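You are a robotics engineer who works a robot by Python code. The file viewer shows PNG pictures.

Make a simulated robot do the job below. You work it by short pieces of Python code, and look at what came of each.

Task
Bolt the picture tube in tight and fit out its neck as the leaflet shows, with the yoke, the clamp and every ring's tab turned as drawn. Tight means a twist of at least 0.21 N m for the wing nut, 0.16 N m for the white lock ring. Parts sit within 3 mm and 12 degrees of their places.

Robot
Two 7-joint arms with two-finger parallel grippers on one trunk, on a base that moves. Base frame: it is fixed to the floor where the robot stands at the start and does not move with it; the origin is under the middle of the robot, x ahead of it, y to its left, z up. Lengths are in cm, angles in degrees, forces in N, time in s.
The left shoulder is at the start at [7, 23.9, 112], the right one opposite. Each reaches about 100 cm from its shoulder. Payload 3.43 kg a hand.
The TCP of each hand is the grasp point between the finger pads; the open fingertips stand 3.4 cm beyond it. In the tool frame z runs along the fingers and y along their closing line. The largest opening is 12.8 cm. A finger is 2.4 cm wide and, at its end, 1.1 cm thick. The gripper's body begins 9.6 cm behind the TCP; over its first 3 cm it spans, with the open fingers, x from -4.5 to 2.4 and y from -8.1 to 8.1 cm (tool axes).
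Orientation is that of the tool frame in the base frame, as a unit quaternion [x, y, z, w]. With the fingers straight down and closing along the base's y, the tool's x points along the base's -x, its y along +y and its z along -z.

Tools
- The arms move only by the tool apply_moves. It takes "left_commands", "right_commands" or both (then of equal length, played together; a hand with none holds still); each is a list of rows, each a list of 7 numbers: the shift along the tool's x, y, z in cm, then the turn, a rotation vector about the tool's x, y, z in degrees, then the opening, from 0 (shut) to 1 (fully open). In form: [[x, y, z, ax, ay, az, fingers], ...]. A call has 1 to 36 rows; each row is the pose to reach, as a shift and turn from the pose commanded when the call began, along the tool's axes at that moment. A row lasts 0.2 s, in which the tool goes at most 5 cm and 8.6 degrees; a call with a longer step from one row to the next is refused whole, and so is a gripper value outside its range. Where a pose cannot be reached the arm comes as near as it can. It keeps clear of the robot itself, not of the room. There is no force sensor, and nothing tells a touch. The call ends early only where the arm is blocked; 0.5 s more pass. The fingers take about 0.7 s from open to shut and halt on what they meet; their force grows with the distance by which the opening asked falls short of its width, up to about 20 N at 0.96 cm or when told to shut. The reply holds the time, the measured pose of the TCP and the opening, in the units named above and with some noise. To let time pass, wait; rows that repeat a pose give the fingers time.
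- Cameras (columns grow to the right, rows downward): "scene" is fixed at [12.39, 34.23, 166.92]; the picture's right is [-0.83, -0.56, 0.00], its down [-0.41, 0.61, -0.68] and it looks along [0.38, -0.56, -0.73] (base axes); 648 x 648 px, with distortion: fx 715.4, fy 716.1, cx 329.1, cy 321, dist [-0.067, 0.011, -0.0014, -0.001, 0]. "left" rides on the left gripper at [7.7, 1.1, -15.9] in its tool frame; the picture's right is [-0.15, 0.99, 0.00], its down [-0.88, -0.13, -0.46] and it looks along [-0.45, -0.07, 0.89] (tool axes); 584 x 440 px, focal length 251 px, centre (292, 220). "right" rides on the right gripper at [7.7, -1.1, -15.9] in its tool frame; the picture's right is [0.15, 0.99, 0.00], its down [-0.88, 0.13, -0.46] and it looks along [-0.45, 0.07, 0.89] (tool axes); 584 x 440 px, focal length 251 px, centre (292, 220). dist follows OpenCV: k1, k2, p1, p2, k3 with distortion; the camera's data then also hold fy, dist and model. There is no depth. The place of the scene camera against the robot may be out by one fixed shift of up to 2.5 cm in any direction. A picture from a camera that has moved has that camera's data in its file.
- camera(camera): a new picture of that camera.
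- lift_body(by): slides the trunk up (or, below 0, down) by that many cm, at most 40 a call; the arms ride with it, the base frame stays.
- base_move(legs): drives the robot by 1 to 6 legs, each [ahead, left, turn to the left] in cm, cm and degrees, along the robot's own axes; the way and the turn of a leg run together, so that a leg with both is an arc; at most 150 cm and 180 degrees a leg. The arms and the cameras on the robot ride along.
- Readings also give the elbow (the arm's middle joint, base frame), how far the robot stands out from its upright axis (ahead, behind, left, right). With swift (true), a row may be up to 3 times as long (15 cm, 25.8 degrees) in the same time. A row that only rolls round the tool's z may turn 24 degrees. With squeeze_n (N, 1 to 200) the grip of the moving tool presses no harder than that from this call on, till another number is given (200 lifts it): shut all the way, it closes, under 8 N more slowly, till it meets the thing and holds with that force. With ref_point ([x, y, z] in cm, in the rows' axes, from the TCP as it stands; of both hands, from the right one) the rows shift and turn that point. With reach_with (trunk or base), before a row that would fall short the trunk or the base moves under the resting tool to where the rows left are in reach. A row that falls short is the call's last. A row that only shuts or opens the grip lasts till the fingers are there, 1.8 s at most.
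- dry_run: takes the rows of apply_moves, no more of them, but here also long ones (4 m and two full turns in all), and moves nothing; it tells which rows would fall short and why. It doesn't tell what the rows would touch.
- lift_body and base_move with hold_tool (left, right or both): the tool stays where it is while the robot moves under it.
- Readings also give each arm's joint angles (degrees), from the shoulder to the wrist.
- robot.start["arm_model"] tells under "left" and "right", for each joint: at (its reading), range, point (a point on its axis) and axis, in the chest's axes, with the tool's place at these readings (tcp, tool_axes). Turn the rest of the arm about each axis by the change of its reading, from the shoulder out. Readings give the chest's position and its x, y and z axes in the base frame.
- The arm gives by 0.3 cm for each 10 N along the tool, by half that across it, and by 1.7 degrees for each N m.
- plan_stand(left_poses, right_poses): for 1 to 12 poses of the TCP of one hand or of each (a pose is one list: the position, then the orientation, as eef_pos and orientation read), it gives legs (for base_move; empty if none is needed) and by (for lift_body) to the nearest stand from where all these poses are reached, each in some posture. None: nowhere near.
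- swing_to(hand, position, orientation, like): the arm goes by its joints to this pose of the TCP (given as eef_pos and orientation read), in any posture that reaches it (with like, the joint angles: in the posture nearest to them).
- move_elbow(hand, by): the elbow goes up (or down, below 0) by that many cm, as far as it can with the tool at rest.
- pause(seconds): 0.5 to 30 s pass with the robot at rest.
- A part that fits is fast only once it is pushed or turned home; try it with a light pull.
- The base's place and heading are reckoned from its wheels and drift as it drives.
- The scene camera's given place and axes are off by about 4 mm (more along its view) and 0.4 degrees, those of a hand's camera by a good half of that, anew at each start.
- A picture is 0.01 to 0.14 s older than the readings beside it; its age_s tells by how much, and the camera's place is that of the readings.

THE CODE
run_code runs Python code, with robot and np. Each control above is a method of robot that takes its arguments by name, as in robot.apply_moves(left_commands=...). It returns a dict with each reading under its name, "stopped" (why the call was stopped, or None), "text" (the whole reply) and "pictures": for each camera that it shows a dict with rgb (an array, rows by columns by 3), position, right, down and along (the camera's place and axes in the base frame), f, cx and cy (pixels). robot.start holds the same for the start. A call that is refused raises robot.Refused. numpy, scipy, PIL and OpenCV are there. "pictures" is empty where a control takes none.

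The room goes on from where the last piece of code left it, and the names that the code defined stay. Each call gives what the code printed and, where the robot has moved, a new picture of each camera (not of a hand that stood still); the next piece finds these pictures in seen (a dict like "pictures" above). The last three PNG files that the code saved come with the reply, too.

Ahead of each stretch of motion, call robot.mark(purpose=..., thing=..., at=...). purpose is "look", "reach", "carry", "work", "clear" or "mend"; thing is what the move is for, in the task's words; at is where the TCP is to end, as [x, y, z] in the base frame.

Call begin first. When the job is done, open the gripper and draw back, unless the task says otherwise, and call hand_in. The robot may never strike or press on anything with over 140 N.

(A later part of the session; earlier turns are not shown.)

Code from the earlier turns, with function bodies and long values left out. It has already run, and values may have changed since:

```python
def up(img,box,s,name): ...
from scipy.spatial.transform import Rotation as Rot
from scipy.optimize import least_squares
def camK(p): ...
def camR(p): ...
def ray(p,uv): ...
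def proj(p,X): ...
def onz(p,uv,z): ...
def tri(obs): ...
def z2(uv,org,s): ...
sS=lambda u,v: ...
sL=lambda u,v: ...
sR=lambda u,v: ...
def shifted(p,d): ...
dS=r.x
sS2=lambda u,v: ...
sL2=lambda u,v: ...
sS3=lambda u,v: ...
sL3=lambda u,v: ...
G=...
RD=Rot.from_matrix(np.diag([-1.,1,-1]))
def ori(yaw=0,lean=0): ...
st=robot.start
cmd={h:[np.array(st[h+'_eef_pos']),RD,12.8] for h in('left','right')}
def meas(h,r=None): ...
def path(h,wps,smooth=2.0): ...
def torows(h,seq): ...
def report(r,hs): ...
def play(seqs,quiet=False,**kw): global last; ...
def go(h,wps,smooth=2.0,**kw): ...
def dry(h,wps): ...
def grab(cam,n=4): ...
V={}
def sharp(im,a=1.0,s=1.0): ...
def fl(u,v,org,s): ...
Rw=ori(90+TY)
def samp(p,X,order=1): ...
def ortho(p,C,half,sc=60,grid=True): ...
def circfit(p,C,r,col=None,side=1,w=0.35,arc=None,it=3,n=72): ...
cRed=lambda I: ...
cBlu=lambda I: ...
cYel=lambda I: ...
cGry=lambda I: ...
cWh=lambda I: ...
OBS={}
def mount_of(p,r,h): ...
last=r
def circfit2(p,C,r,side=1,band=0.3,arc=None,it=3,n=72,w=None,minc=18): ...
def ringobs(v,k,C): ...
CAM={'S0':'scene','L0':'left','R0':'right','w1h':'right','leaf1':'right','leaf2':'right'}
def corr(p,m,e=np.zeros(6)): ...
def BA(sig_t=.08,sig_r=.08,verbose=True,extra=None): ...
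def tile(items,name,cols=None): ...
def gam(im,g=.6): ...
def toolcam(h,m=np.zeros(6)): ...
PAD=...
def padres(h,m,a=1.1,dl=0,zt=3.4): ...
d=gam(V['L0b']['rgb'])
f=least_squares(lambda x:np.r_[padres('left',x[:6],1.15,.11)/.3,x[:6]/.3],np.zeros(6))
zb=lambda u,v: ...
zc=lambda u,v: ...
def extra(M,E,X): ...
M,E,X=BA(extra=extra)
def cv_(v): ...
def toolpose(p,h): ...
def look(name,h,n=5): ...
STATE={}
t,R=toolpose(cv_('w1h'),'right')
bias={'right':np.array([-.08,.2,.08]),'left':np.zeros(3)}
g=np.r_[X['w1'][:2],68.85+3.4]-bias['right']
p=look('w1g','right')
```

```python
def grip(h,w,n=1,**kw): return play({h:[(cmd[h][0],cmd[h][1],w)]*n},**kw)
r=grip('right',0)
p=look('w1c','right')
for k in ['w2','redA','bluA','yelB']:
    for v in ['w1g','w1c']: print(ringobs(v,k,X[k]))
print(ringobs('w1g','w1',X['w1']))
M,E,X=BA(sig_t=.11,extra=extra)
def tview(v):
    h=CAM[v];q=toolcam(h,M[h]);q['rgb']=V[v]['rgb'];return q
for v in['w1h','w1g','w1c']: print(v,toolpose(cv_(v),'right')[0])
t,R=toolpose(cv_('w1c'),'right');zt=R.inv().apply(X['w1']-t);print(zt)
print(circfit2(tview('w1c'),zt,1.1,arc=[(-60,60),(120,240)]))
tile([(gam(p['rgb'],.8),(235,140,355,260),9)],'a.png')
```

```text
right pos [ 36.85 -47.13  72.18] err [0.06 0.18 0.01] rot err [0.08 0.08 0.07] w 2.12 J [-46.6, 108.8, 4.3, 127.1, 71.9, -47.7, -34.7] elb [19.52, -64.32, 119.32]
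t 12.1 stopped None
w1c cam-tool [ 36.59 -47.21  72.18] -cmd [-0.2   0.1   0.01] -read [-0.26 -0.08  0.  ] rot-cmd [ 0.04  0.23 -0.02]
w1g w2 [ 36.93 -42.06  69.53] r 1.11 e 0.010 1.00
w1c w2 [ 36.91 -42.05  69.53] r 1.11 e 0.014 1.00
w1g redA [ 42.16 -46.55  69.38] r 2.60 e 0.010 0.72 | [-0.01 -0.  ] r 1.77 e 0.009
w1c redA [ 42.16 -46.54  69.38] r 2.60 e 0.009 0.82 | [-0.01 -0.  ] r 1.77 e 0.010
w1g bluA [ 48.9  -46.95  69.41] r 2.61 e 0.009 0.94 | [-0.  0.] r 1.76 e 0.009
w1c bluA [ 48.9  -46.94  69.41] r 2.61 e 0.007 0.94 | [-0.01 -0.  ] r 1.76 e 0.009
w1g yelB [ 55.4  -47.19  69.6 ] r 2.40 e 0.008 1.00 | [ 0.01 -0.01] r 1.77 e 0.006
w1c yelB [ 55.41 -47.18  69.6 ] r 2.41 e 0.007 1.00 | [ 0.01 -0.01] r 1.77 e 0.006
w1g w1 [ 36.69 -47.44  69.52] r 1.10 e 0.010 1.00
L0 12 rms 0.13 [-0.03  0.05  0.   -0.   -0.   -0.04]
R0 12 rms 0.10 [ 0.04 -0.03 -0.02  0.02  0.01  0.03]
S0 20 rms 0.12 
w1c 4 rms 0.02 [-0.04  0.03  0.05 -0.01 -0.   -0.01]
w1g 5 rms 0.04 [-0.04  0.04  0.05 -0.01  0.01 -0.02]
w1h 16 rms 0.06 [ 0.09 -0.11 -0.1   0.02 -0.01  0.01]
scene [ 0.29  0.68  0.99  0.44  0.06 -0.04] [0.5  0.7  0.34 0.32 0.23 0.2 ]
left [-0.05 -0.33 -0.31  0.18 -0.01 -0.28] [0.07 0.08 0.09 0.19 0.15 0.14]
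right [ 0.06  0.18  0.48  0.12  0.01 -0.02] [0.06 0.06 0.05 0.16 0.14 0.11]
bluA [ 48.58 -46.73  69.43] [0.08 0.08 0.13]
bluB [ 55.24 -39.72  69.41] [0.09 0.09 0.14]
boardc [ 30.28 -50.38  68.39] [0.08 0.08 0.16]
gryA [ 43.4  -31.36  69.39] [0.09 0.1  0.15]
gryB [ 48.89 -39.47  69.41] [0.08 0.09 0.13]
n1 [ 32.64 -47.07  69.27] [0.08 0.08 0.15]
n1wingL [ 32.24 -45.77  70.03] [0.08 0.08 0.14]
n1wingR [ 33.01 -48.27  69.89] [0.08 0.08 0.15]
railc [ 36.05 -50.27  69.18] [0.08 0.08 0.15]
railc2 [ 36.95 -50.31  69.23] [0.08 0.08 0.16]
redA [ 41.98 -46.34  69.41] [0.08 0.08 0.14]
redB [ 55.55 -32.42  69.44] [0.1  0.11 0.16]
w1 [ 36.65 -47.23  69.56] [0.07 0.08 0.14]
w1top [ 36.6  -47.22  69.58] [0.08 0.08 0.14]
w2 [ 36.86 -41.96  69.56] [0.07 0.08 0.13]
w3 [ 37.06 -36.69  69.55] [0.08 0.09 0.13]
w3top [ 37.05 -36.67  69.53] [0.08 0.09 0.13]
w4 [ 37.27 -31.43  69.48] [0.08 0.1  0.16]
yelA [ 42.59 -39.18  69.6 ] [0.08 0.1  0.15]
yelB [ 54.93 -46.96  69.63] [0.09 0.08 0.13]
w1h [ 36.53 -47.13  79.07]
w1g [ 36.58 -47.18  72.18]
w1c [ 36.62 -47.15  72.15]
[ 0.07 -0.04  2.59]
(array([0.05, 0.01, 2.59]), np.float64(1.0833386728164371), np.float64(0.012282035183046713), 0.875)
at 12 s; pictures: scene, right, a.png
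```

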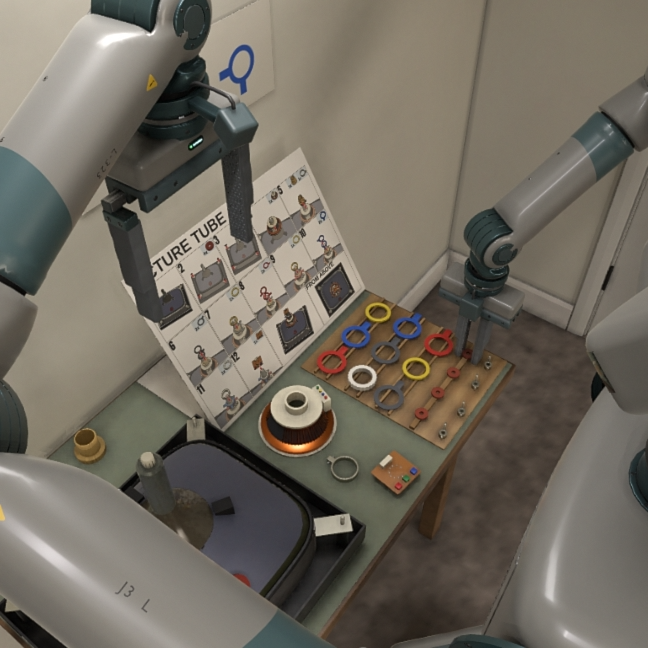

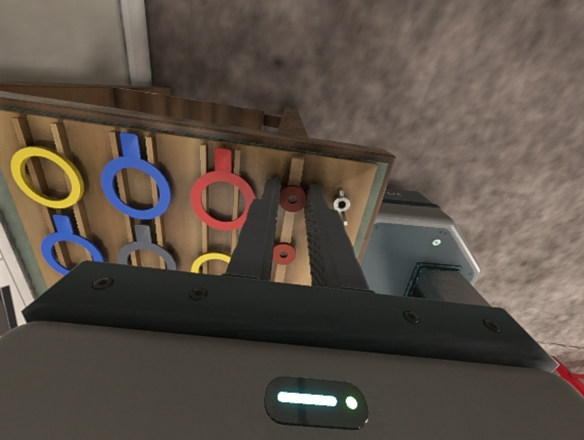

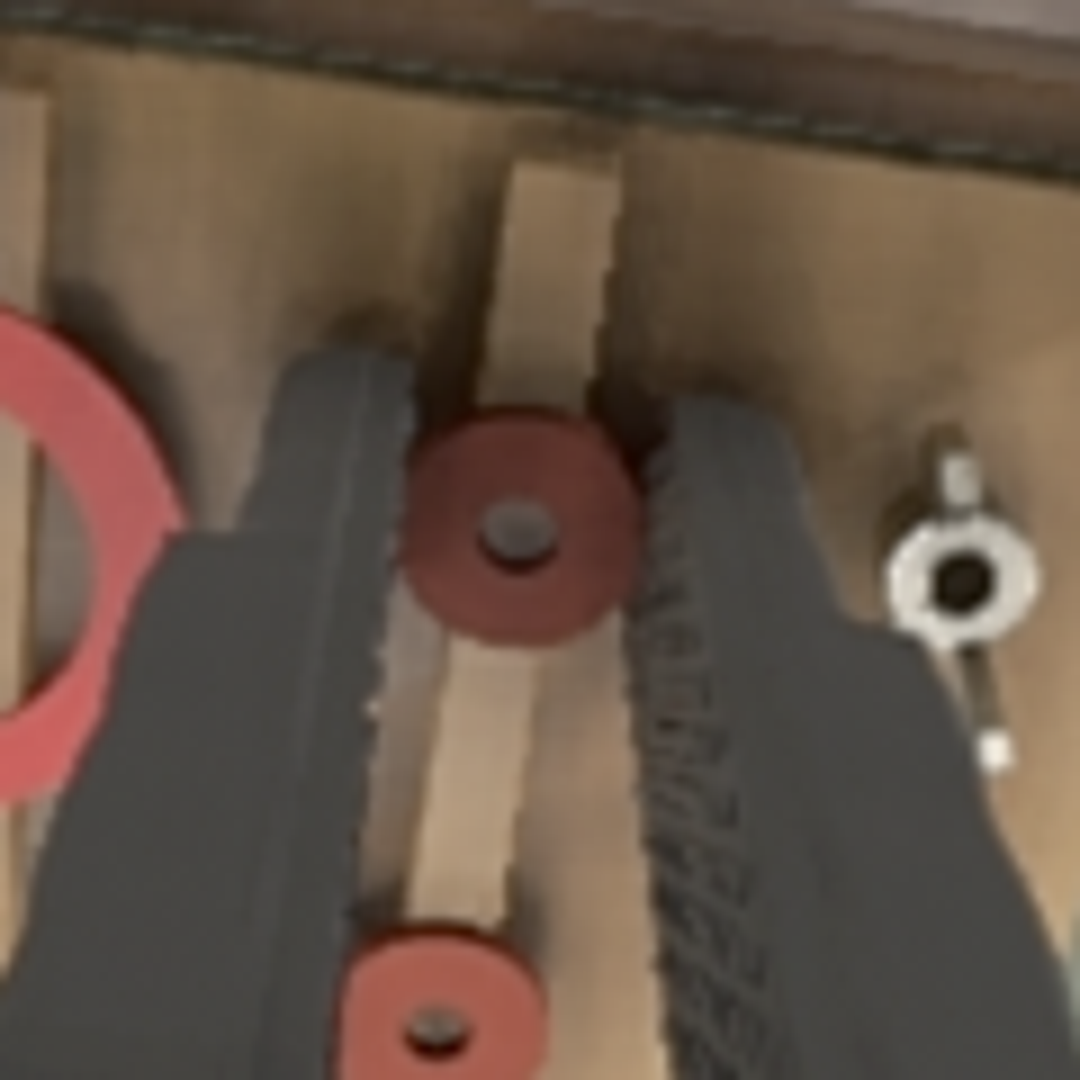

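```python
for k in ['studNR_top','studFR_top','necktop','brass_top','yoke_top']:
    a,b=G[k];print(k,tri([(cv_('S0'),a),(cv_('L0'),b)]))
NR=tri([(cv_('S0'),G['studNR_top'][0]),(cv_('L0'),G['studNR_top'][1])])[0]
bias['right']=np.array([-.2,.16,0.])
t=NR+[0,0,2.8+4.0]-bias['right'];print(t)
g=cmd['right'][0]
wps=[(g+[0,0,3],Rw,0,1.5),(g+[0,6,10],Rw,0),(t+[0,-8,1],Rw,0),(t,Rw,0,3)]
dry('right',wps)
robot.mark(purpose='carry',thing='washer',at=(NR+[0,0,2.3]).tolist())
r=go('right',wps)
p=look('NRh','right');s=look('NRs','scene')
tile([(gam(p['rgb'],.9),(235,120,355,240),9)],'a.png')
u=proj(s,NR);tile([(s['rgb'],(u[0]-40,u[1]-60,u[0]+40,u[1]+30),12)],'b.png');print(u,proj(p,NR))
```

```text
studNR_top (array([35.78, -5.18, 77.1 ]), [array([-0.3,  0.1]), array([-0.2, -0.1])])
studFR_top (array([62.45, -6.15, 77.89]), [array([0.5, 0. ]), array([0.2, 0.2])])
necktop (array([ 50.09,  11.12, 100.66]), [array([-1.7, -0.4]), array([-0.8, -1.1])])
brass_top (array([77.48,  3.61, 72.31]), [array([-0.4, -0.2]), array([-0.1, -0.2])])
yoke_top (array([ 53.33, -18.96,  74.96]), [array([-0.6,  0.2]), array([-0.4, -0.3])])
[35.98 -5.34 83.9 ]
16 right hand would fall short: row 8, 9, 10, 11, 12, 13, 14, 15, 16 (row 8: joint 4 at its end (1 is at the shoulder); short by 2.1 cm and 0.0 degrees; another posture of the arm reaches the last pose; with reach_with the robot looks for a place from which the rows are in reach)
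right pos [ 36.38 -33.27  82.91] err [  0.4  -27.93  -0.99] rot err [ 0.25  0.24 -0.01] w 2.12 J [-45.6, 125.7, 19.7, 144.2, 78.9, -52.1, -9.2] elb [27.78, -57.96, 127.95]
t 14.3 stopped None
NRh cam-tool [ 36.2  -33.18  82.99] -cmd [  0.22 -27.84  -0.91] -read [-0.18  0.09  0.08] rot-cmd [ 0.13  0.12 -0.08]
[341.74 516.74] [274.4  375.11]
at 14 s; pictures: scene, right, a.png, b.png
```

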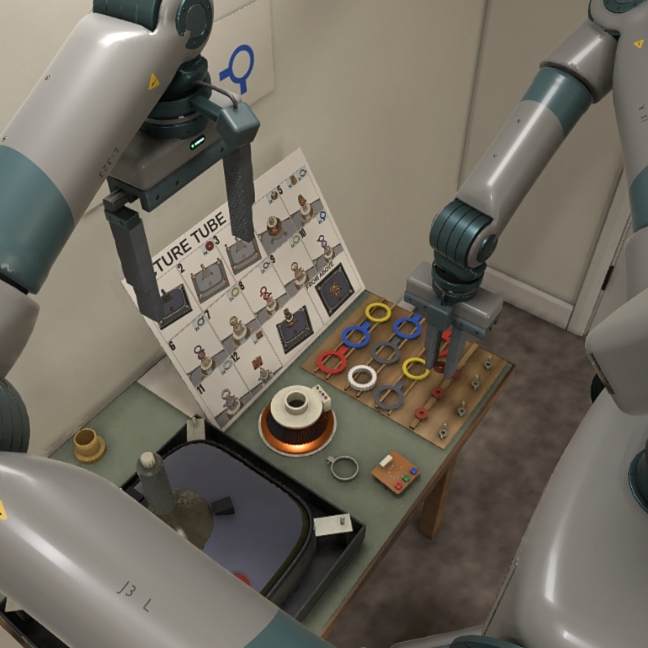

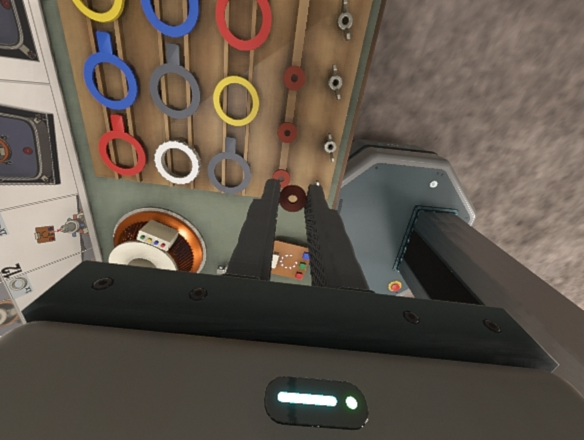

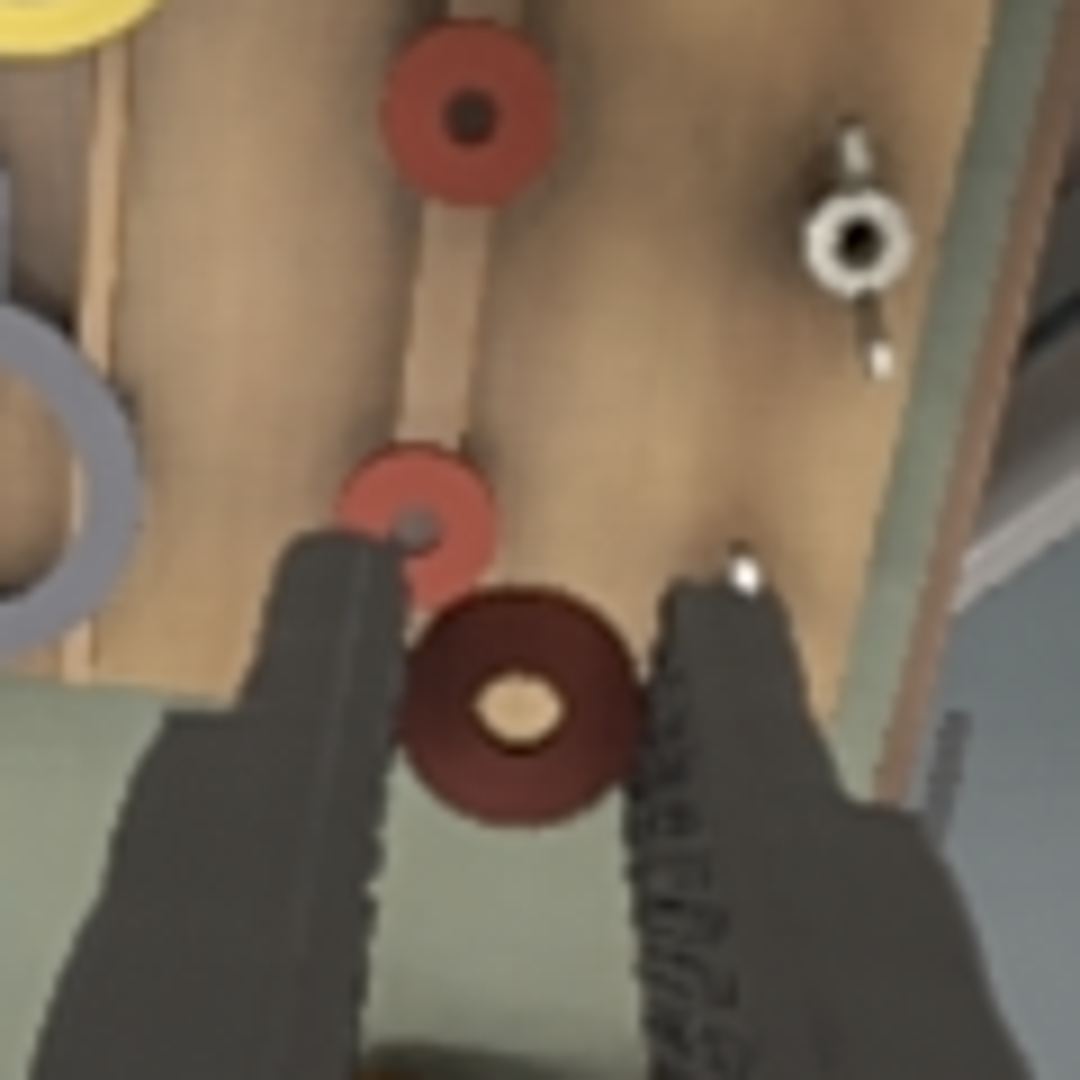

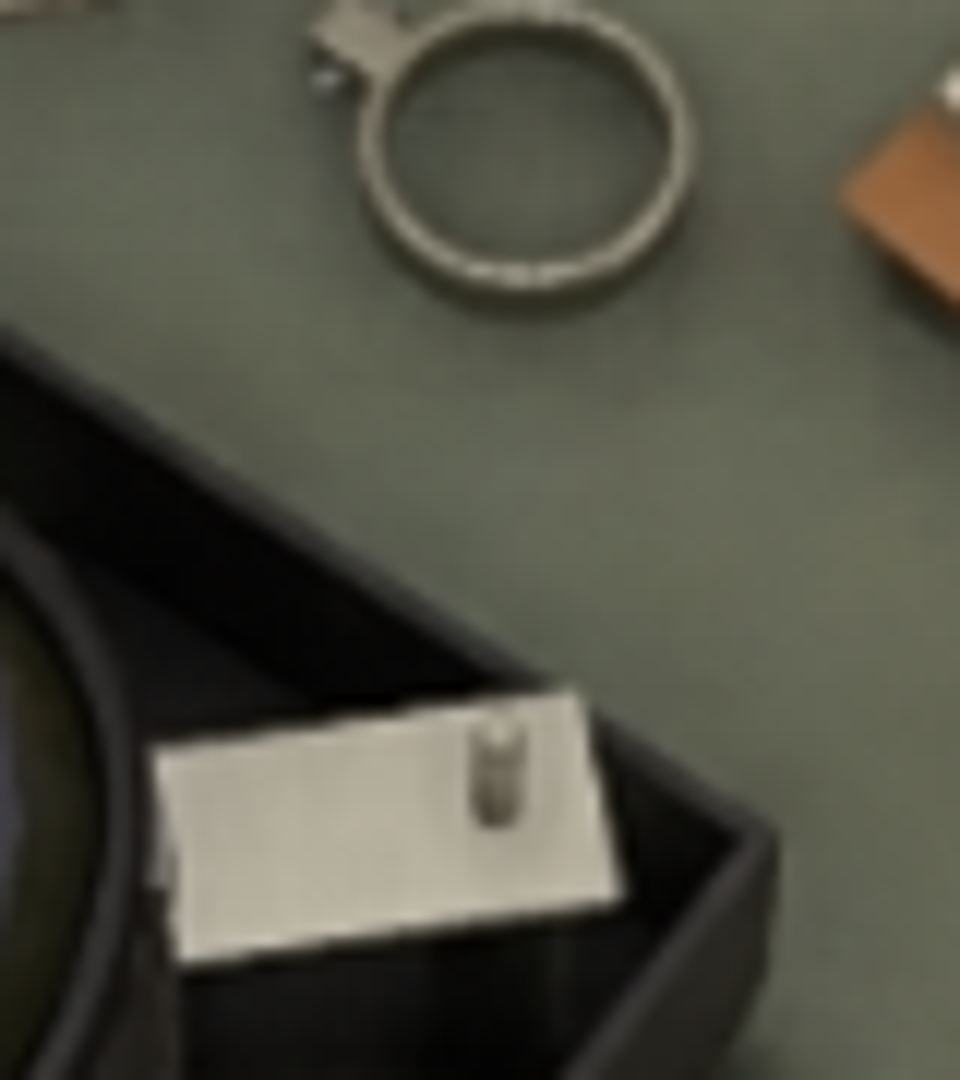

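```python
print(last['text'])
V['mid1']=V.pop('NRh');CAM['mid1']='right';STATE['mid1']=STATE.pop('NRh')
for k in ['w2','w3','yelA','gryB','bluB','redB','gryA']: print(ringobs('mid1',k,onz(V['mid1'],proj(cv_('mid1'),X[k]),X[k][2])))
M,E,X=BA(sig_t=.11,extra=extra)
def check(h,seq):
    k=max(1,int(np.ceil(len(seq)/35)));s=seq[::-1][::k][::-1]
    t=robot.dry_run(**{h+'_commands':torows(h,s)})['text']
    if 'every row is in reach' not in t: raise RuntimeError(t)
def go(h,wps,smooth=2.0,**kw):
    s=path(h,wps,smooth);check(h,s);return play({h:s},**kw)
robot.mark(purpose='mend',thing='washer',at=meas('right')[0].tolist())
r=robot.lift_body(by=12,hold_tool='right');last=r;print(r['text'])
```

```text
clock: 14.3
left_eef_pos: [52.22, -2.37, 119.09]
left_orientation: [0.0, 1.0, 0.002, -0.001]
left_width: 12.8
left_joint angles: [109.5, 8.8, -67.4, 87.1, -70.1, 115.2, -93.4]
left_elbow: [47.11, 27.41, 127.5]
right_eef_pos: [36.38, -33.27, 82.91]
right_orientation: [-0.691, 0.722, 0.003, 0.0]
right_width: 2.12
right_joint angles: [-45.6, 125.7, 19.7, 144.2, 78.9, -52.1, -9.2]
right_elbow: [27.78, -57.96, 127.95]
right hand out of reach, approached as far as the arm can: row 8 (row 8: joint 4 at its end (1 is at the shoulder); short by 2.8 cm and 0.0 degrees)
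right joints allow a turn about the tool's z of: [180.0, -170.0]
trunk travel left (down, up): [-60.0, 34.0]
robot x, y, heading: [-0.05, -0.16, 0.1]
stands out: [57.7, 29.9, 34.9, 66.7]
chest position: [0.37, -0.19, 111.87]
chest axes: [[1.0, -0.0001, -0.0033], [0.0001, 1.0, 0.0019], [0.0033, -0.0019, 1.0]]
mid1 w2 [ 36.97 -42.15  69.56] r 1.10 e 0.010 1.00
mid1 w3 [ 37.21 -36.82  69.55] r 1.10 e 0.013 1.00
mid1 yelA [ 42.84 -39.37  69.6 ] r 2.38 e 0.007 1.00 | [-0.01  0.  ] r 1.76 e 0.008
mid1 gryB [ 49.21 -39.64  69.41] r 2.58 e 0.008 0.94 | [-0.01  0.01] r 1.76 e 0.017
mid1 bluB [ 55.66 -39.9   69.41] r 2.60 e 0.006 0.96 | [0.01 0.01] r 1.74 e 0.014
mid1 redB [ 55.96 -32.55  69.44] r 2.58 e 0.010 0.94 | [0.02 0.  ] r 1.75 e 0.016
mid1 gryA [ 43.69 -31.45  69.39] r 2.57 e 0.013 0.93 | [0.01 0.01] r 1.77 e 0.015
L0 12 rms 0.15 [-0.01  0.07 -0.   -0.01  0.   -0.03]
R0 12 rms 0.10 [ 0.05 -0.02 -0.01  0.02  0.01  0.05]
S0 20 rms 0.12 
mid1 7 rms 0.08 [ 0.04 -0.1   0.01  0.02  0.02 -0.01]
w1c 4 rms 0.02 [-0.04  0.06  0.04 -0.01 -0.   -0.01]
w1g 5 rms 0.05 [-0.05  0.06  0.04 -0.01  0.01 -0.02]
w1h 16 rms 0.05 [ 0.08 -0.09 -0.11  0.02 -0.02  0.01]
scene [ 0.21  0.58  0.88  0.39  0.08 -0.01] [0.5  0.65 0.34 0.29 0.22 0.18]
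left [-0.05 -0.33 -0.32  0.16 -0.   -0.26] [0.07 0.07 0.09 0.18 0.14 0.14]
right [ 0.06  0.17  0.48  0.11  0.02 -0.02] [0.05 0.05 0.05 0.14 0.14 0.11]
bluA [ 48.6  -46.7   69.43] [0.08 0.08 0.13]
bluB [ 55.26 -39.68  69.42] [0.08 0.08 0.13]
boardc [ 30.28 -50.36  68.38] [0.08 0.08 0.15]
gryA [ 43.46 -31.34  69.36] [0.08 0.09 0.13]
gryB [ 48.9  -39.43  69.41] [0.08 0.08 0.13]
n1 [ 32.64 -47.03  69.26] [0.07 0.08 0.14]
n1wingL [ 32.24 -45.74  70.02] [0.07 0.08 0.13]
n1wingR [ 33.02 -48.24  69.89] [0.07 0.08 0.14]
railc [ 36.06 -50.24  69.17] [0.07 0.08 0.15]
railc2 [ 36.95 -50.28  69.22] [0.07 0.08 0.15]
redA [ 41.99 -46.31  69.4 ] [0.07 0.07 0.13]
redB [ 55.59 -32.41  69.39] [0.09 0.09 0.13]
w1 [ 36.65 -47.2   69.55] [0.07 0.07 0.13]
w1top [ 36.61 -47.18  69.57] [0.07 0.08 0.14]
w2 [ 36.86 -41.92  69.55] [0.06 0.07 0.12]
w3 [ 37.07 -36.65  69.55] [0.07 0.08 0.12]
w3top [ 37.06 -36.63  69.53] [0.07 0.09 0.13]
w4 [ 37.29 -31.4   69.46] [0.08 0.09 0.15]
yelA [ 42.62 -39.16  69.58] [0.07 0.08 0.13]
yelB [ 54.95 -46.93  69.63] [0.09 0.08 0.13]
clock: 17.0
left_eef_pos: [52.23, -2.31, 130.88]
left_orientation: [0.0, 1.0, 0.001, -0.001]
left_width: 12.8
left_joint angles: [109.6, 9.0, -67.6, 87.3, -70.0, 115.0, -93.3]
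left_elbow: [46.92, 27.68, 139.37]
right_eef_pos: [36.43, -33.27, 82.88]
right_orientation: [-0.691, 0.722, 0.003, -0.001]
right_width: 2.12
right_joint angles: [-66.5, 133.9, 16.2, 137.2, 53.0, -41.7, 9.6]
right_elbow: [36.24, -54.16, 133.39]
trunk travel left (down, up): [-72.0, 22.0]
robot x, y, heading: [-0.05, -0.16, 0.1]
stands out: [57.8, 29.9, 35.0, 62.9]
chest position: [0.43, -0.23, 123.92]
chest axes: [[1.0, 0.0, -0.0039], [0.0, 1.0, 0.0015], [0.0039, -0.0015, 1.0]]
at 17 s; pictures: scene, left
```

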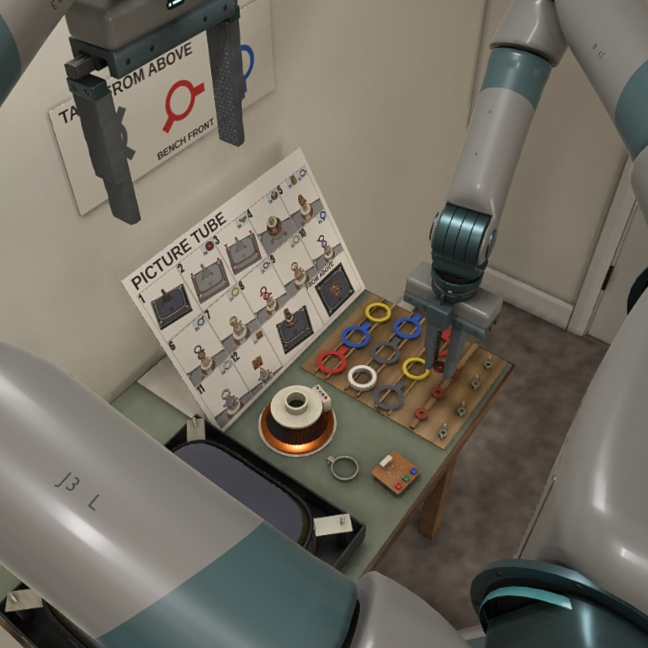

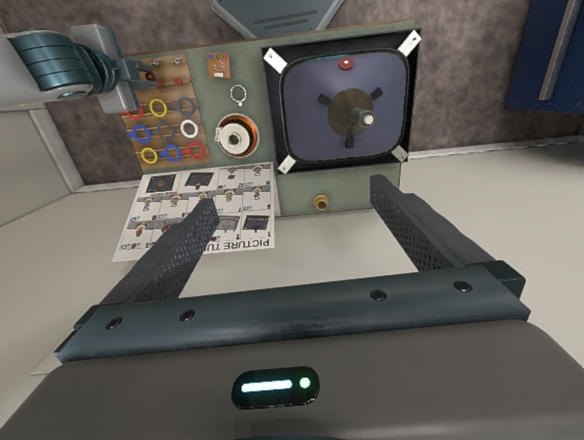

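```python
cmd['right']=[meas('right')[0],Rw,0];cmd['left']=[meas('left')[0],RD,12.8]
look('S2','scene');look('L1','left')
bias['right']=np.array([-.18,0.05,0.])
NR=np.array([35.8,-5.2,77.0])
t=NR+[0,0,2.8+4.0]-bias['right']
robot.mark(purpose='carry',thing='washer',at=(NR+[0,0,2.3]).tolist())
r=go('right',[((38.5,-20,84.5),Rw,0),(t,Rw,0,3.5)])
p=look('NRh','right');s=look('NRs','scene')
tile([(gam(p['rgb'],.9),(235,120,355,240),9)],'a.png')
u=proj(s,NR);tile([(s['rgb'],(u[0]-40,u[1]-60,u[0]+40,u[1]+30),12)],'b.png');print(u,proj(p,NR))
```

```text
L1 cam-tool [ 52.09  -2.45 130.75] -cmd [-0.14 -0.14 -0.13] -read [-0.14 -0.14 -0.13] rot-cmd [ 0.2   0.2  -0.03]
Traceback (most recent call last):
  File "code26", line 8, in <module>
    r=go('right',[((38.5,-20,84.5),Rw,0),(t,Rw,0,3.5)])
  File "code25", line 11, in go
    s=path(h,wps,smooth);check(h,s);return play({h:s},**kw)
                         ~~~~~^^^^^
  File "code25", line 9, in check
    if 'every row is in reach' not in t: raise RuntimeError(t)
                                         ^^^^^^^^^^^^^^^^^^^^^
RuntimeError: right hand would fall short: row 3, 4, 5, 6, 7, 8, 9, 10 (row 3: joint 1, 2 at its end (1 is at the shoulder); short by 3.1 cm and 0.0 degrees; another posture of the arm reaches the last pose; with reach_with the robot looks for a place from which the rows are in reach)
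at 17 s; pictures: scene
```

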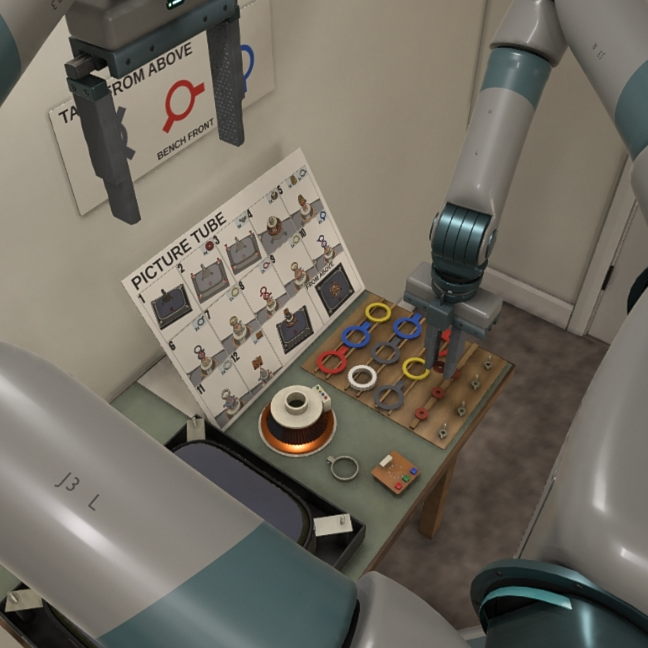

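```python
AM=st['arm_model']
def fk(h,q,chest=None):
    m=AM[h];R=Rot.identity();t=np.zeros(3);pts=[]
    for i in range(7):
        p=np.array(m['point'][i]);a=np.array(m['axis'][i]);a/=np.linalg.norm(a)
        pts.append(R.apply(p)+t)
        Ri=Rot.from_rotvec(a*(q[i]-m['at'][i]),degrees=True)
        t=R.apply(p-Ri.apply(p))+t;R=R*Ri
    c=np.array([.4,-.2,last['chest position'][2]]) if chest is None else np.array(chest)
    Rc=Rot.from_matrix(np.array(st['chest axes']).T)
    return Rc.apply(R.apply(m['tcp'])+t)+c,Rc*R*Rot.from_matrix(np.array(m['tool_axes']).T),Rc.apply(np.array(pts))+c
print(fk('right',last['right_joint angles'])[0],last['right_eef_pos'])
def ik(h,pos,R,q0,ez=None,chest=None,wq=1e-3):
    rg=np.array(AM[h]['range'],float);q0=np.clip(np.array(q0,float),rg[:,0]+.01,rg[:,1]-.01)
    def f(q):
        p,Q,pts=fk(h,q,chest);o=[p-pos,(Q*R.inv()).as_rotvec(degrees=True)*.5,(q-q0)*wq]
        if ez is not None:o.append([(pts[3][2]-ez)*.1])
        return np.concatenate(o)
    s=least_squares(f,q0,bounds=(rg[:,0],rg[:,1]),max_nfev=40);return s.x,np.linalg.norm(s.fun[:6]),fk(h,s.x,chest)[2][3]
qB=[-60,130,16,130,53,-41,9];qA=[90,40,-110,120,-50,70,0]
T={'now':((36.4,-33.3,82.9),87),'NR':((36,-5.2,80),87),'FR':((62.5,-6.2,80),87),'w2':((36.9,-42,72.3),87),'n1':((32.6,-47,72),100),'ringfar':((55,-47,72.3),87),'neck':((50,11,95),0),'neckhi':((50,11,106),0),'pcb':((36,-18.5,73),0)}
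for cz in(112,124):
  for k,(p_,y) in T.items():
    for nm,q0 in(('B',qB),('A',qA)):
        q,e,el=ik('right',np.array(p_),ori(y),q0,chest=(.4,-.2,cz));print(cz,k,nm,q.round(0),'err %.2f'%e,el.round(0))
```

```text
[ 36.23 -33.08  83.15] [36.43, -33.27, 82.88]
112 now B [-42. 134.  11. 144.  77. -42.  -6.] err 0.00 [ 30. -54. 132.]
112 now A [  92.   73. -105.  144. -100.   82.  165.] err 0.00 [ 23. -64. 112.]
112 NR B [-66. 147.  51. 143.  81. -49.  19.] err 10.00 [ 42. -45. 125.]
112 NR A [ 133.  -13. -147.  129.  -49.   19.  172.] err 5.45 [ 39. -13. 138.]
112 FR B [-66. 147.  50. 112.  99. -46. -17.] err 12.65 [ 42. -45. 125.]
112 FR A [ 115.    3. -147.   91.  -51.   41.  149.] err 0.00 [ 47. -24. 128.]
112 w2 B [-54. 130.  -1. 131.  60. -30.  -7.] err 0.00 [ 31. -57. 126.]
112 w2 A [  80.   81. -110.  131. -112.   69.  148.] err 0.00 [ 17. -66. 109.]
112 n1 B [-46. 124. -14. 132.  56. -28. -26.] err 0.00 [ 26. -60. 126.]
112 n1 A [  84.   90. -117.  132. -113.   66.  126.] err 0.00 [  9. -67. 110.]
112 ringfar B [-63. 134.  14.  98. 111. -35. -58.] err 0.00 [ 36. -54. 123.]
112 ringfar A [  92.   64. -118.   98.  -93.   63.  127.] err 0.00 [ 28. -61. 111.]
112 neck B [-66. 147.  74. 125. 103. -56.  88.] err 18.22 [ 42. -45. 127.]
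112 neck A [106.   2. -98.  98. -75.  81. -87.] err 0.00 [ 49. -22. 123.]
112 neckhi B [-66. 147.  87. 120. 111. -68.  87.] err 17.42 [ 42. -45. 127.]
112 neckhi A [112.   3. -90.  92. -68.  90. -90.] err 0.00 [ 47. -23. 128.]
112 pcb B [-66. 147.  29. 142.  61. -41. 110.] err 4.97 [ 42. -46. 124.]
112 pcb A [  93.   37. -129.  140. -118.   65.  -71.] err 0.00 [ 43. -48. 112.]
124 now B [-66. 136.  14. 137.  51. -39.  12.] err 0.00 [ 37. -53. 134.]
124 now A [  69.   69. -101.  137. -119.   75.  165.] err 0.00 [ 24. -63. 117.]
124 NR B [-66. 147.  34. 140.  66. -35.  21.] err 16.50 [ 42. -46. 137.]
124 NR A [ 105.   -0. -147.  113.  -69.   30.  172.] err 9.12 [ 49. -22. 133.]
124 FR B [-66. 147.  38. 114.  92. -32. -14.] err 18.92 [ 42. -46. 137.]
124 FR A [ 101.    2. -147.   84.  -63.   37.  155.] err 0.00 [ 50. -24. 129.]
124 w2 B [-66. 129.  -0. 123.  46. -23.   1.] err 5.34 [ 33. -57. 132.]
124 w2 A [  59.   73. -104.  120. -124.   58.  151.] err 0.00 [ 20. -64. 115.]
124 n1 B [-66. 116.  -0. 122.  47. -28. -25.] err 3.18 [ 25. -63. 129.]
124 n1 A [  62.   80. -113.  120. -125.   51.  134.] err 0.00 [ 16. -66. 118.]
124 ringfar B [-66. 143.   0. 101. 116. -13. -59.] err 7.96 [ 40. -50. 135.]
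124 ringfar A [  79.   57. -120.   87.  -96.   51.  127.] err 0.00 [ 32. -59. 118.]
124 neck B [-66. 147.  60. 128.  94. -44.  90.] err 21.26 [ 42. -45. 138.]
124 neck A [  98.    0. -108.   98.  -84.   71.  -85.] err 0.00 [ 50. -21. 129.]
124 neckhi B [-66. 147.  73. 125. 103. -55.  88.] err 18.39 [ 42. -45. 138.]
124 neckhi A [104.   2. -98.  98. -77.  81. -87.] err 0.00 [ 49. -22. 134.]
124 pcb B [-66. 147.  15. 136.  49. -27. 112.] err 13.77 [ 42. -47. 136.]
124 pcb A [  83.   31. -138.  128. -133.   57.  -67.] err 0.00 [ 44. -44. 117.]
at 17 s; pictures: none, as the robot has not moved
```

```python
q0=np.array(last['right_joint angles'])
def simswing(q0,q1,h='right',pr=True):
    lo=[];out=[]
    for s in np.linspace(0,1,11):
        p,Q,pts=fk(h,q0+(q1-q0)*s)
        c=p+Q.apply([[0,0,3.4],[-4.5,8.1,-9.6],[-4.5,-8.1,-9.6],[2.4,8.1,-9.6],[2.4,-8.1,-9.6],[10,0,-16]])
        out.append((s,p,Q.apply([0,0,1]),c[:,2].min(),pts[5],pts[3]))
    if pr:
        for o in out: print('  %.1f'%o[0],o[1].round(0),o[2].round(2),'low %.0f'%o[3],'wrist',o[4].round(0),'elb',o[5].round(0))
    return out
for p_,y,ez in[((40,-35,90),-20,120),((42,-25,92),-45,122),((38,-12,92),-45,122),((36,-42,90),0,120)]:
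    q1,e,el=ik('right',np.array(p_),ori(y),[80,50,-110,130,-110,70,-50],ez=ez);print(p_,y,q1.round(0),round(e,2),el.round(0));simswing(q0,q1)
```

```text
(40, -35, 90) -20 [  77.   72.  -96.  135. -105.   80.  -95.] 0.0 [ 23. -64. 120.]
  0.0 [ 36. -33.  83.] [ 0. -0. -1.] low 80 wrist [ 36. -33. 107.] elb [ 36. -54. 133.]
  0.1 [ 42. -35.  88.] [ 0.24  0.16 -0.96] low 84 wrist [ 36. -39. 110.] elb [ 30. -58. 138.]
  0.2 [ 44. -35.  93.] [ 0.4   0.33 -0.86] low 90 wrist [ 35. -43. 113.] elb [ 23. -61. 139.]
  0.3 [ 44. -34.  97.] [ 0.46  0.5  -0.73] low 94 wrist [ 33. -46. 114.] elb [ 17. -63. 139.]
  0.4 [ 41. -32.  99.] [ 0.42  0.66 -0.62] low 97 wrist [ 31. -48. 114.] elb [ 12. -65. 136.]
  0.5 [ 38. -30. 100.] [ 0.3   0.78 -0.55] low 97 wrist [ 30. -48. 113.] elb [  9. -66. 132.]
  0.6 [ 34. -28.  98.] [ 0.12  0.82 -0.55] low 96 wrist [ 31. -47. 111.] elb [  8. -67. 127.]
  0.7 [ 31. -27.  95.] [-0.06  0.77 -0.64] low 93 wrist [ 33. -45. 110.] elb [ 10. -67. 123.]
  0.8 [ 31. -28.  92.] [-0.17  0.6  -0.78] low 89 wrist [ 35. -42. 110.] elb [ 13. -66. 120.]
  0.9 [ 34. -31.  90.] [-0.16  0.33 -0.93] low 86 wrist [ 38. -39. 112.] elb [ 18. -65. 119.]
  1.0 [ 40. -35.  90.] [ 0. -0. -1.] low 87 wrist [ 40. -35. 114.] elb [ 23. -64. 120.]
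(42, -25, 92) -45 [  88.   55. -104.  136. -102.   80.  -53.] 0.0 [ 34. -57. 122.]
  0.0 [ 36. -33.  83.] [ 0. -0. -1.] low 80 wrist [ 36. -33. 107.] elb [ 36. -54. 133.]
  0.1 [ 41. -35.  88.] [ 0.25  0.16 -0.96] low 85 wrist [ 36. -39. 110.] elb [ 29. -58. 137.]
  0.2 [ 44. -36.  93.] [ 0.42  0.34 -0.84] low 90 wrist [ 34. -44. 112.] elb [ 21. -62. 138.]
  0.3 [ 43. -34.  96.] [ 0.49  0.53 -0.69] low 94 wrist [ 32. -47. 113.] elb [ 15. -65. 136.]
  0.4 [ 41. -30.  99.] [ 0.45  0.72 -0.53] low 97 wrist [ 31. -47. 112.] elb [ 10. -66. 131.]
  0.5 [ 38. -26. 100.] [ 0.3   0.86 -0.42] low 96 wrist [ 31. -46. 110.] elb [  9. -67. 125.]
  0.6 [ 34. -22.  99.] [ 0.07  0.92 -0.39] low 95 wrist [ 33. -43. 109.] elb [ 11. -67. 120.]
  0.7 [ 32. -19.  97.] [-0.16  0.86 -0.49] low 94 wrist [ 35. -39. 108.] elb [ 15. -65. 116.]
  0.8 [ 31. -19.  94.] [-0.3   0.67 -0.68] low 91 wrist [ 38. -34. 110.] elb [ 22. -63. 115.]
  0.9 [ 35. -21.  91.] [-0.25  0.36 -0.9 ] low 88 wrist [ 41. -29. 112.] elb [ 28. -61. 117.]
  1.0 [ 42. -25.  92.] [ 0.  0. -1.] low 89 wrist [ 42. -25. 116.] elb [ 34. -57. 122.]
(38, -12, 92) -45 [  88.   33. -105.  139. -103.   80.  -28.] 0.0 [ 45. -45. 122.]
  0.0 [ 36. -33.  83.] [ 0. -0. -1.] low 80 wrist [ 36. -33. 107.] elb [ 36. -54. 133.]
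  0.1 [ 41. -35.  88.] [ 0.25  0.18 -0.95] low 84 wrist [ 35. -40. 110.] elb [ 28. -59. 137.]
  0.2 [ 43. -35.  92.] [ 0.43  0.38 -0.82] low 89 wrist [ 33. -44. 111.] elb [ 19. -63. 136.]
  0.3 [ 42. -32.  96.] [ 0.5   0.6  -0.63] low 93 wrist [ 30. -46. 110.] elb [ 13. -66. 131.]
  0.4 [ 40. -26.  98.] [ 0.44  0.8  -0.41] low 95 wrist [ 30. -45. 108.] elb [ 10. -67. 125.]
  0.5 [ 37. -19. 100.] [ 0.24  0.94 -0.24] low 95 wrist [ 31. -42. 106.] elb [ 11. -66. 117.]
  0.6 [ 32. -13. 101.] [-0.06  0.98 -0.19] low 94 wrist [ 33. -36. 105.] elb [ 15. -64. 111.]
  0.7 [28. -9. 99.] [-0.35  0.88 -0.3 ] low 94 wrist [ 36. -30. 107.] elb [ 23. -61. 108.]
  0.8 [26. -8. 96.] [-0.5   0.65 -0.57] low 94 wrist [ 38. -23. 109.] elb [ 31. -56. 109.]
  0.9 [30. -9. 92.] [-0.38  0.33 -0.86] low 89 wrist [ 39. -17. 113.] elb [ 39. -51. 114.]
  1.0 [ 38. -12.  92.] [-0.  0. -1.] low 89 wrist [ 38. -12. 116.] elb [ 45. -45. 122.]
(36, -42, 90) 0 [  49.   84.  -67.  136. -106.   80. -128.] 0.0 [ 13. -66. 120.]
  0.0 [ 36. -33.  83.] [ 0. -0. -1.] low 80 wrist [ 36. -33. 107.] elb [ 36. -54. 133.]
  0.1 [ 42. -33.  87.] [ 0.22  0.18 -0.96] low 84 wrist [ 36. -37. 110.] elb [ 31. -57. 137.]
  0.2 [ 44. -33.  92.] [ 0.36  0.36 -0.86] low 89 wrist [ 36. -41. 112.] elb [ 26. -59. 139.]
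  0.3 [ 44. -32.  96.] [ 0.4   0.52 -0.75] low 94 wrist [ 34. -44. 114.] elb [ 21. -62. 140.]
  0.4 [ 41. -31.  99.] [ 0.35  0.66 -0.67] low 97 wrist [ 33. -46. 115.] elb [ 16. -63. 138.]
  0.5 [ 37. -30. 100.] [ 0.23  0.74 -0.64] low 98 wrist [ 32. -47. 115.] elb [ 12. -65. 136.]
  0.6 [ 34. -30.  99.] [ 0.09  0.75 -0.66] low 97 wrist [ 31. -48. 115.] elb [  9. -66. 133.]
  0.7 [ 31. -32.  96.] [-0.04  0.67 -0.74] low 94 wrist [ 32. -47. 114.] elb [  8. -67. 129.]
  0.8 [ 30. -34.  93.] [-0.11  0.51 -0.85] low 90 wrist [ 33. -46. 113.] elb [  9. -67. 125.]
  0.9 [ 32. -38.  91.] [-0.1   0.28 -0.95] low 87 wrist [ 34. -44. 113.] elb [ 10. -67. 122.]
  1.0 [ 36. -42.  90.] [-0. -0. -1.] low 87 wrist [ 36. -42. 114.] elb [ 13. -66. 120.]
at 17 s; pictures: none, as the robot has not moved
```

```python
for p_,y in[((35.8,-5.2,84),35),((35.8,-5.2,79.5),35),((35.8,-5.2,79.5),-90),((62.5,-6.2,80),35),((36.9,-42,72.3),-92),((32.6,-47,72),-80),((55,-47,72.3),-92)]:
    for ez in(110,118):
        q1,e,el=ik('right',np.array(p_),ori(y),[80,50,-110,130,-110,70,-50-y],ez=ez);print(p_,y,q1.round(0),round(e,2),el.round(0))
pe=np.array([40,-24,89.]);q1,e,el=ik('right',pe,ori(20),[80,50,-110,130,-110,70,-80],ez=119);print(q1,e,el);_=simswing(q0,q1)
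```

```text
(35.8, -5.2, 84) 35 [  71.   23. -101.  132. -116.   88. -104.] 0.0 [ 45. -38. 110.]
(35.8, -5.2, 84) 35 [  84.   19. -115.  132. -114.   74.  -97.] 0.0 [ 48. -35. 118.]
(35.8, -5.2, 79.5) 35 [  72.   22. -110.  128. -120.   81. -103.] 0.0 [ 46. -37. 110.]
(35.8, -5.2, 79.5) 35 [  84.   15. -124.  128. -118.   66.  -94.] 0.0 [ 49. -33. 118.]
(35.8, -5.2, 79.5) -90 [  72.   22. -110.  128. -120.   81.   22.] 0.0 [ 46. -37. 110.]
(35.8, -5.2, 79.5) -90 [  84.   15. -124.  128. -118.   66.   31.] 0.0 [ 49. -33. 118.]
(62.5, -6.2, 80) 35 [  70.   19.  -91.   84. -108.   81. -149.] 0.0 [ 46. -35. 110.]
(62.5, -6.2, 80) 35 [  84.   17. -113.   84.  -94.   65. -146.] 0.0 [ 49. -33. 118.]
(36.9, -42, 72.3) -92 [  25.   72.  -64.  120. -125.   68.  -38.] 0.0 [ 15. -64. 110.]
(36.9, -42, 72.3) -92 [  76.   70. -126.  120. -124.   52.  -25.] 0.0 [ 23. -63. 118.]
(32.6, -47, 72) -80 [ -10.   74.  -28.  120. -126.   68.  -60.] 0.0 [  8. -65. 110.]
(32.6, -47, 72) -80 [  62.   80. -112.  120. -125.   51.  -46.] 0.0 [ 16. -66. 118.]
(55, -47, 72.3) -92 [  54.   60.  -81.   87. -108.   67.  -58.] 0.0 [ 27. -59. 110.]
(55, -47, 72.3) -92 [  81.   57. -123.   87.  -95.   49.  -54.] 0.0 [ 32. -58. 118.]
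[  81.23   53.99 -102.6   137.57 -108.21   80.77 -114.36] 0.00013341840650557763 [ 34.4  -56.73 119.01]
  0.0 [ 36. -33.  83.] [ 0. -0. -1.] low 80 wrist [ 36. -33. 107.] elb [ 36. -54. 133.]
  0.1 [ 41. -35.  88.] [ 0.24  0.17 -0.96] low 84 wrist [ 35. -39. 110.] elb [ 29. -58. 137.]
  0.2 [ 43. -35.  92.] [ 0.4   0.35 -0.84] low 89 wrist [ 33. -44. 112.] elb [ 21. -62. 138.]
  0.3 [ 42. -33.  96.] [ 0.47  0.55 -0.69] low 93 wrist [ 31. -46. 112.] elb [ 15. -65. 135.]
  0.4 [ 40. -30.  98.] [ 0.42  0.73 -0.54] low 95 wrist [ 30. -47. 111.] elb [ 11. -66. 131.]
  0.5 [ 36. -25.  99.] [ 0.26  0.86 -0.43] low 95 wrist [ 30. -46. 109.] elb [  9. -67. 125.]
  0.6 [ 32. -21.  98.] [ 0.03  0.91 -0.41] low 95 wrist [ 31. -43. 107.] elb [ 11. -66. 119.]
  0.7 [ 29. -18.  95.] [-0.2   0.84 -0.5 ] low 93 wrist [ 34. -38. 107.] elb [ 15. -65. 115.]
  0.8 [ 29. -18.  91.] [-0.33  0.64 -0.69] low 89 wrist [ 36. -33. 108.] elb [ 21. -63. 113.]
  0.9 [ 32. -20.  89.] [-0.27  0.34 -0.9 ] low 85 wrist [ 39. -28. 110.] elb [ 28. -60. 115.]
  1.0 [ 40. -24.  89.] [ 0. -0. -1.] low 86 wrist [ 40. -24. 113.] elb [ 34. -57. 119.]
at 17 s; pictures: none, as the robot has not moved
```

```python
Rq=ori(20)
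robot.mark(purpose='mend',thing='washer',at=pe.tolist())
r=robot.swing_to(hand='right',position=pe.tolist(),orientation=Rq.as_quat().tolist(),like=q1.tolist());last=r
cmd['right']=[pe.copy(),Rq,0];report(r,['right'])
p=look('mid2','right')
up(sharp(p['rgb'],.5),(60,0,584,300),3,'a.png')
```

```text
Traceback (most recent call last):
  File "code30", line 4, in <module>
    r=robot.swing_to(hand='right',position=pe.tolist(),orientation=Rq.as_quat().tolist(),like=q1.tolist());last=r
Refused: it found no way there; nothing moved
at 17 s; pictures: scene
```

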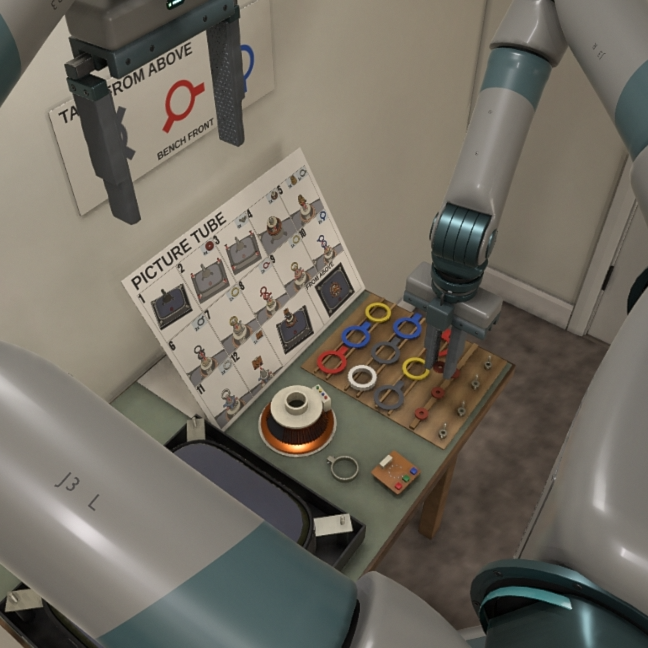

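```python
for p_,y,ez in[((42,-28,92),20,121),((40,-35,92),20,121),((40,-35,90),-20,120),((40,-42,93),20,122),((36,-42,90),0,120)]:
    pe=np.array(p_,float);Rq=ori(y)
    q1,e,el=ik('right',pe,Rq,[80,50,-110,130,-110,70,-80],ez=ez)
    o=simswing(q0,q1,pr=False);print(p_,y,q1.round(0),round(e,2),'low',min(x[3] for x in o))
    try:
        robot.mark(purpose='mend',thing='washer',at=pe.tolist())
        r=robot.swing_to(hand='right',position=pe.tolist(),orientation=Rq.as_quat().tolist(),like=q1.tolist());last=r
        cmd['right']=[pe.copy(),Rq,0];report(r,['right']);break
    except robot.Refused as ex: print(ex)
```

```text
(42, -28, 92) 20 [  84.   60.  -99.  135. -102.   82. -124.] 0.0 low 79.75031294969072
it found no way there; nothing moved
(40, -35, 92) 20 [  81.   72.  -96.  136. -103.   82. -135.] 0.0 low 79.75031294969072
it found no way there; nothing moved
(40, -35, 90) -20 [  77.   72.  -96.  135. -105.   81.  -95.] 0.0 low 79.75031294969072
it found no way there; nothing moved
(40, -42, 93) 20 [  79.   81.  -92.  132. -100.   82. -149.] 0.0 low 79.75031294969072
it found no way there; nothing moved
(36, -42, 90) 0 [  49.   84.  -67.  136. -106.   80. -128.] 0.0 low 79.75031294969072
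it found no way there; nothing moved
at 17 s; pictures: scene
```

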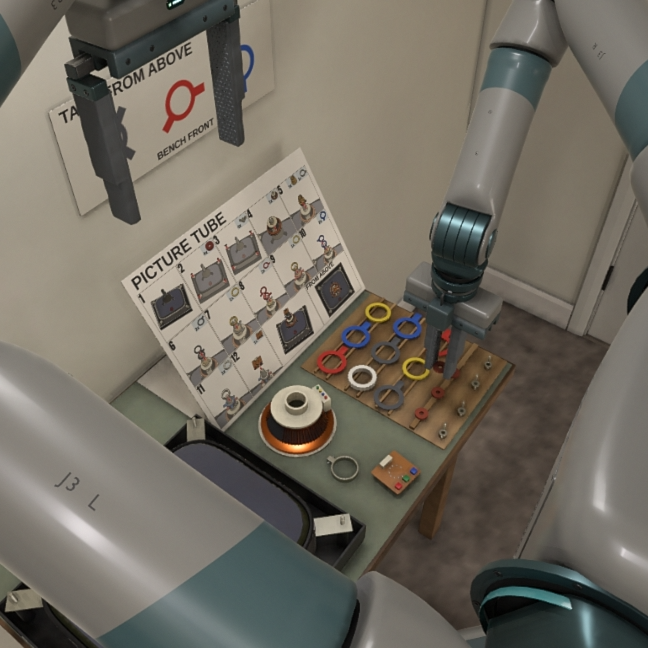

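```python
t=np.array([38,-43,94.])
robot.mark(purpose='mend',thing='washer',at=t.tolist())
r=go('right',[(t,ori(65),0)])
q0=np.array(last['right_joint angles'])
for p_,y,ez in[((40,-24,89),20,119),((42,-28,92),20,121),((40,-35,92),20,121),((40,-35,90),-20,120),((40,-42,93),20,122)]:
    pe=np.array(p_,float);Rq=ori(y)
    q1,e,el=ik('right',pe,Rq,[80,50,-110,130,-110,70,-80],ez=ez)
    o=simswing(q0,q1,pr=False);print(p_,y,q1.round(0),round(e,2),'low',min(x[3] for x in o),'xmax',max(x[1][0] for x in o))
    try:
        robot.mark(purpose='mend',thing='washer',at=pe.tolist())
        r=robot.swing_to(hand='right',position=pe.tolist(),orientation=Rq.as_quat().tolist(),like=q1.tolist());last=r
        cmd['right']=[pe.copy(),Rq,0];report(r,['right']);break
    except robot.Refused as ex: print(ex)
```

```text
right pos [ 38.07 -42.8   93.97] err [ 0.07  0.2  -0.03] rot err [ 0.23  0.28 -0.  ] w 2.12 J [-32.5, 130.8, -7.5, 134.6, 86.1, -34.4, -8.5] elb [24.77, -56.74, 145.81]
t 18.7 stopped None
(40, -24, 89) 20 [  81.   54. -102.  137. -109.   81. -114.] 0.0 low 85.59994801773016 xmax 44.689582726378674
it found no way there; nothing moved
(42, -28, 92) 20 [  84.   60.  -99.  135. -103.   82. -124.] 0.0 low 88.59993281772205 xmax 45.790786962092035
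it found no way there; nothing moved
(40, -35, 92) 20 [  80.   72.  -95.  136. -103.   82. -135.] 0.0 low 88.59991070556961 xmax 45.73623089927358
it found no way there; nothing moved
(40, -35, 90) -20 [  76.   72.  -95.  135. -106.   81.  -95.] 0.0 low 86.5999207013283 xmax 45.583911399896806
it found no way there; nothing moved
(40, -42, 93) 20 [  77.   81.  -90.  131. -100.   82. -149.] 0.0 low 89.59987939435992 xmax 46.83992616633161
it found no way there; nothing moved
at 19 s; pictures: scene, right
```

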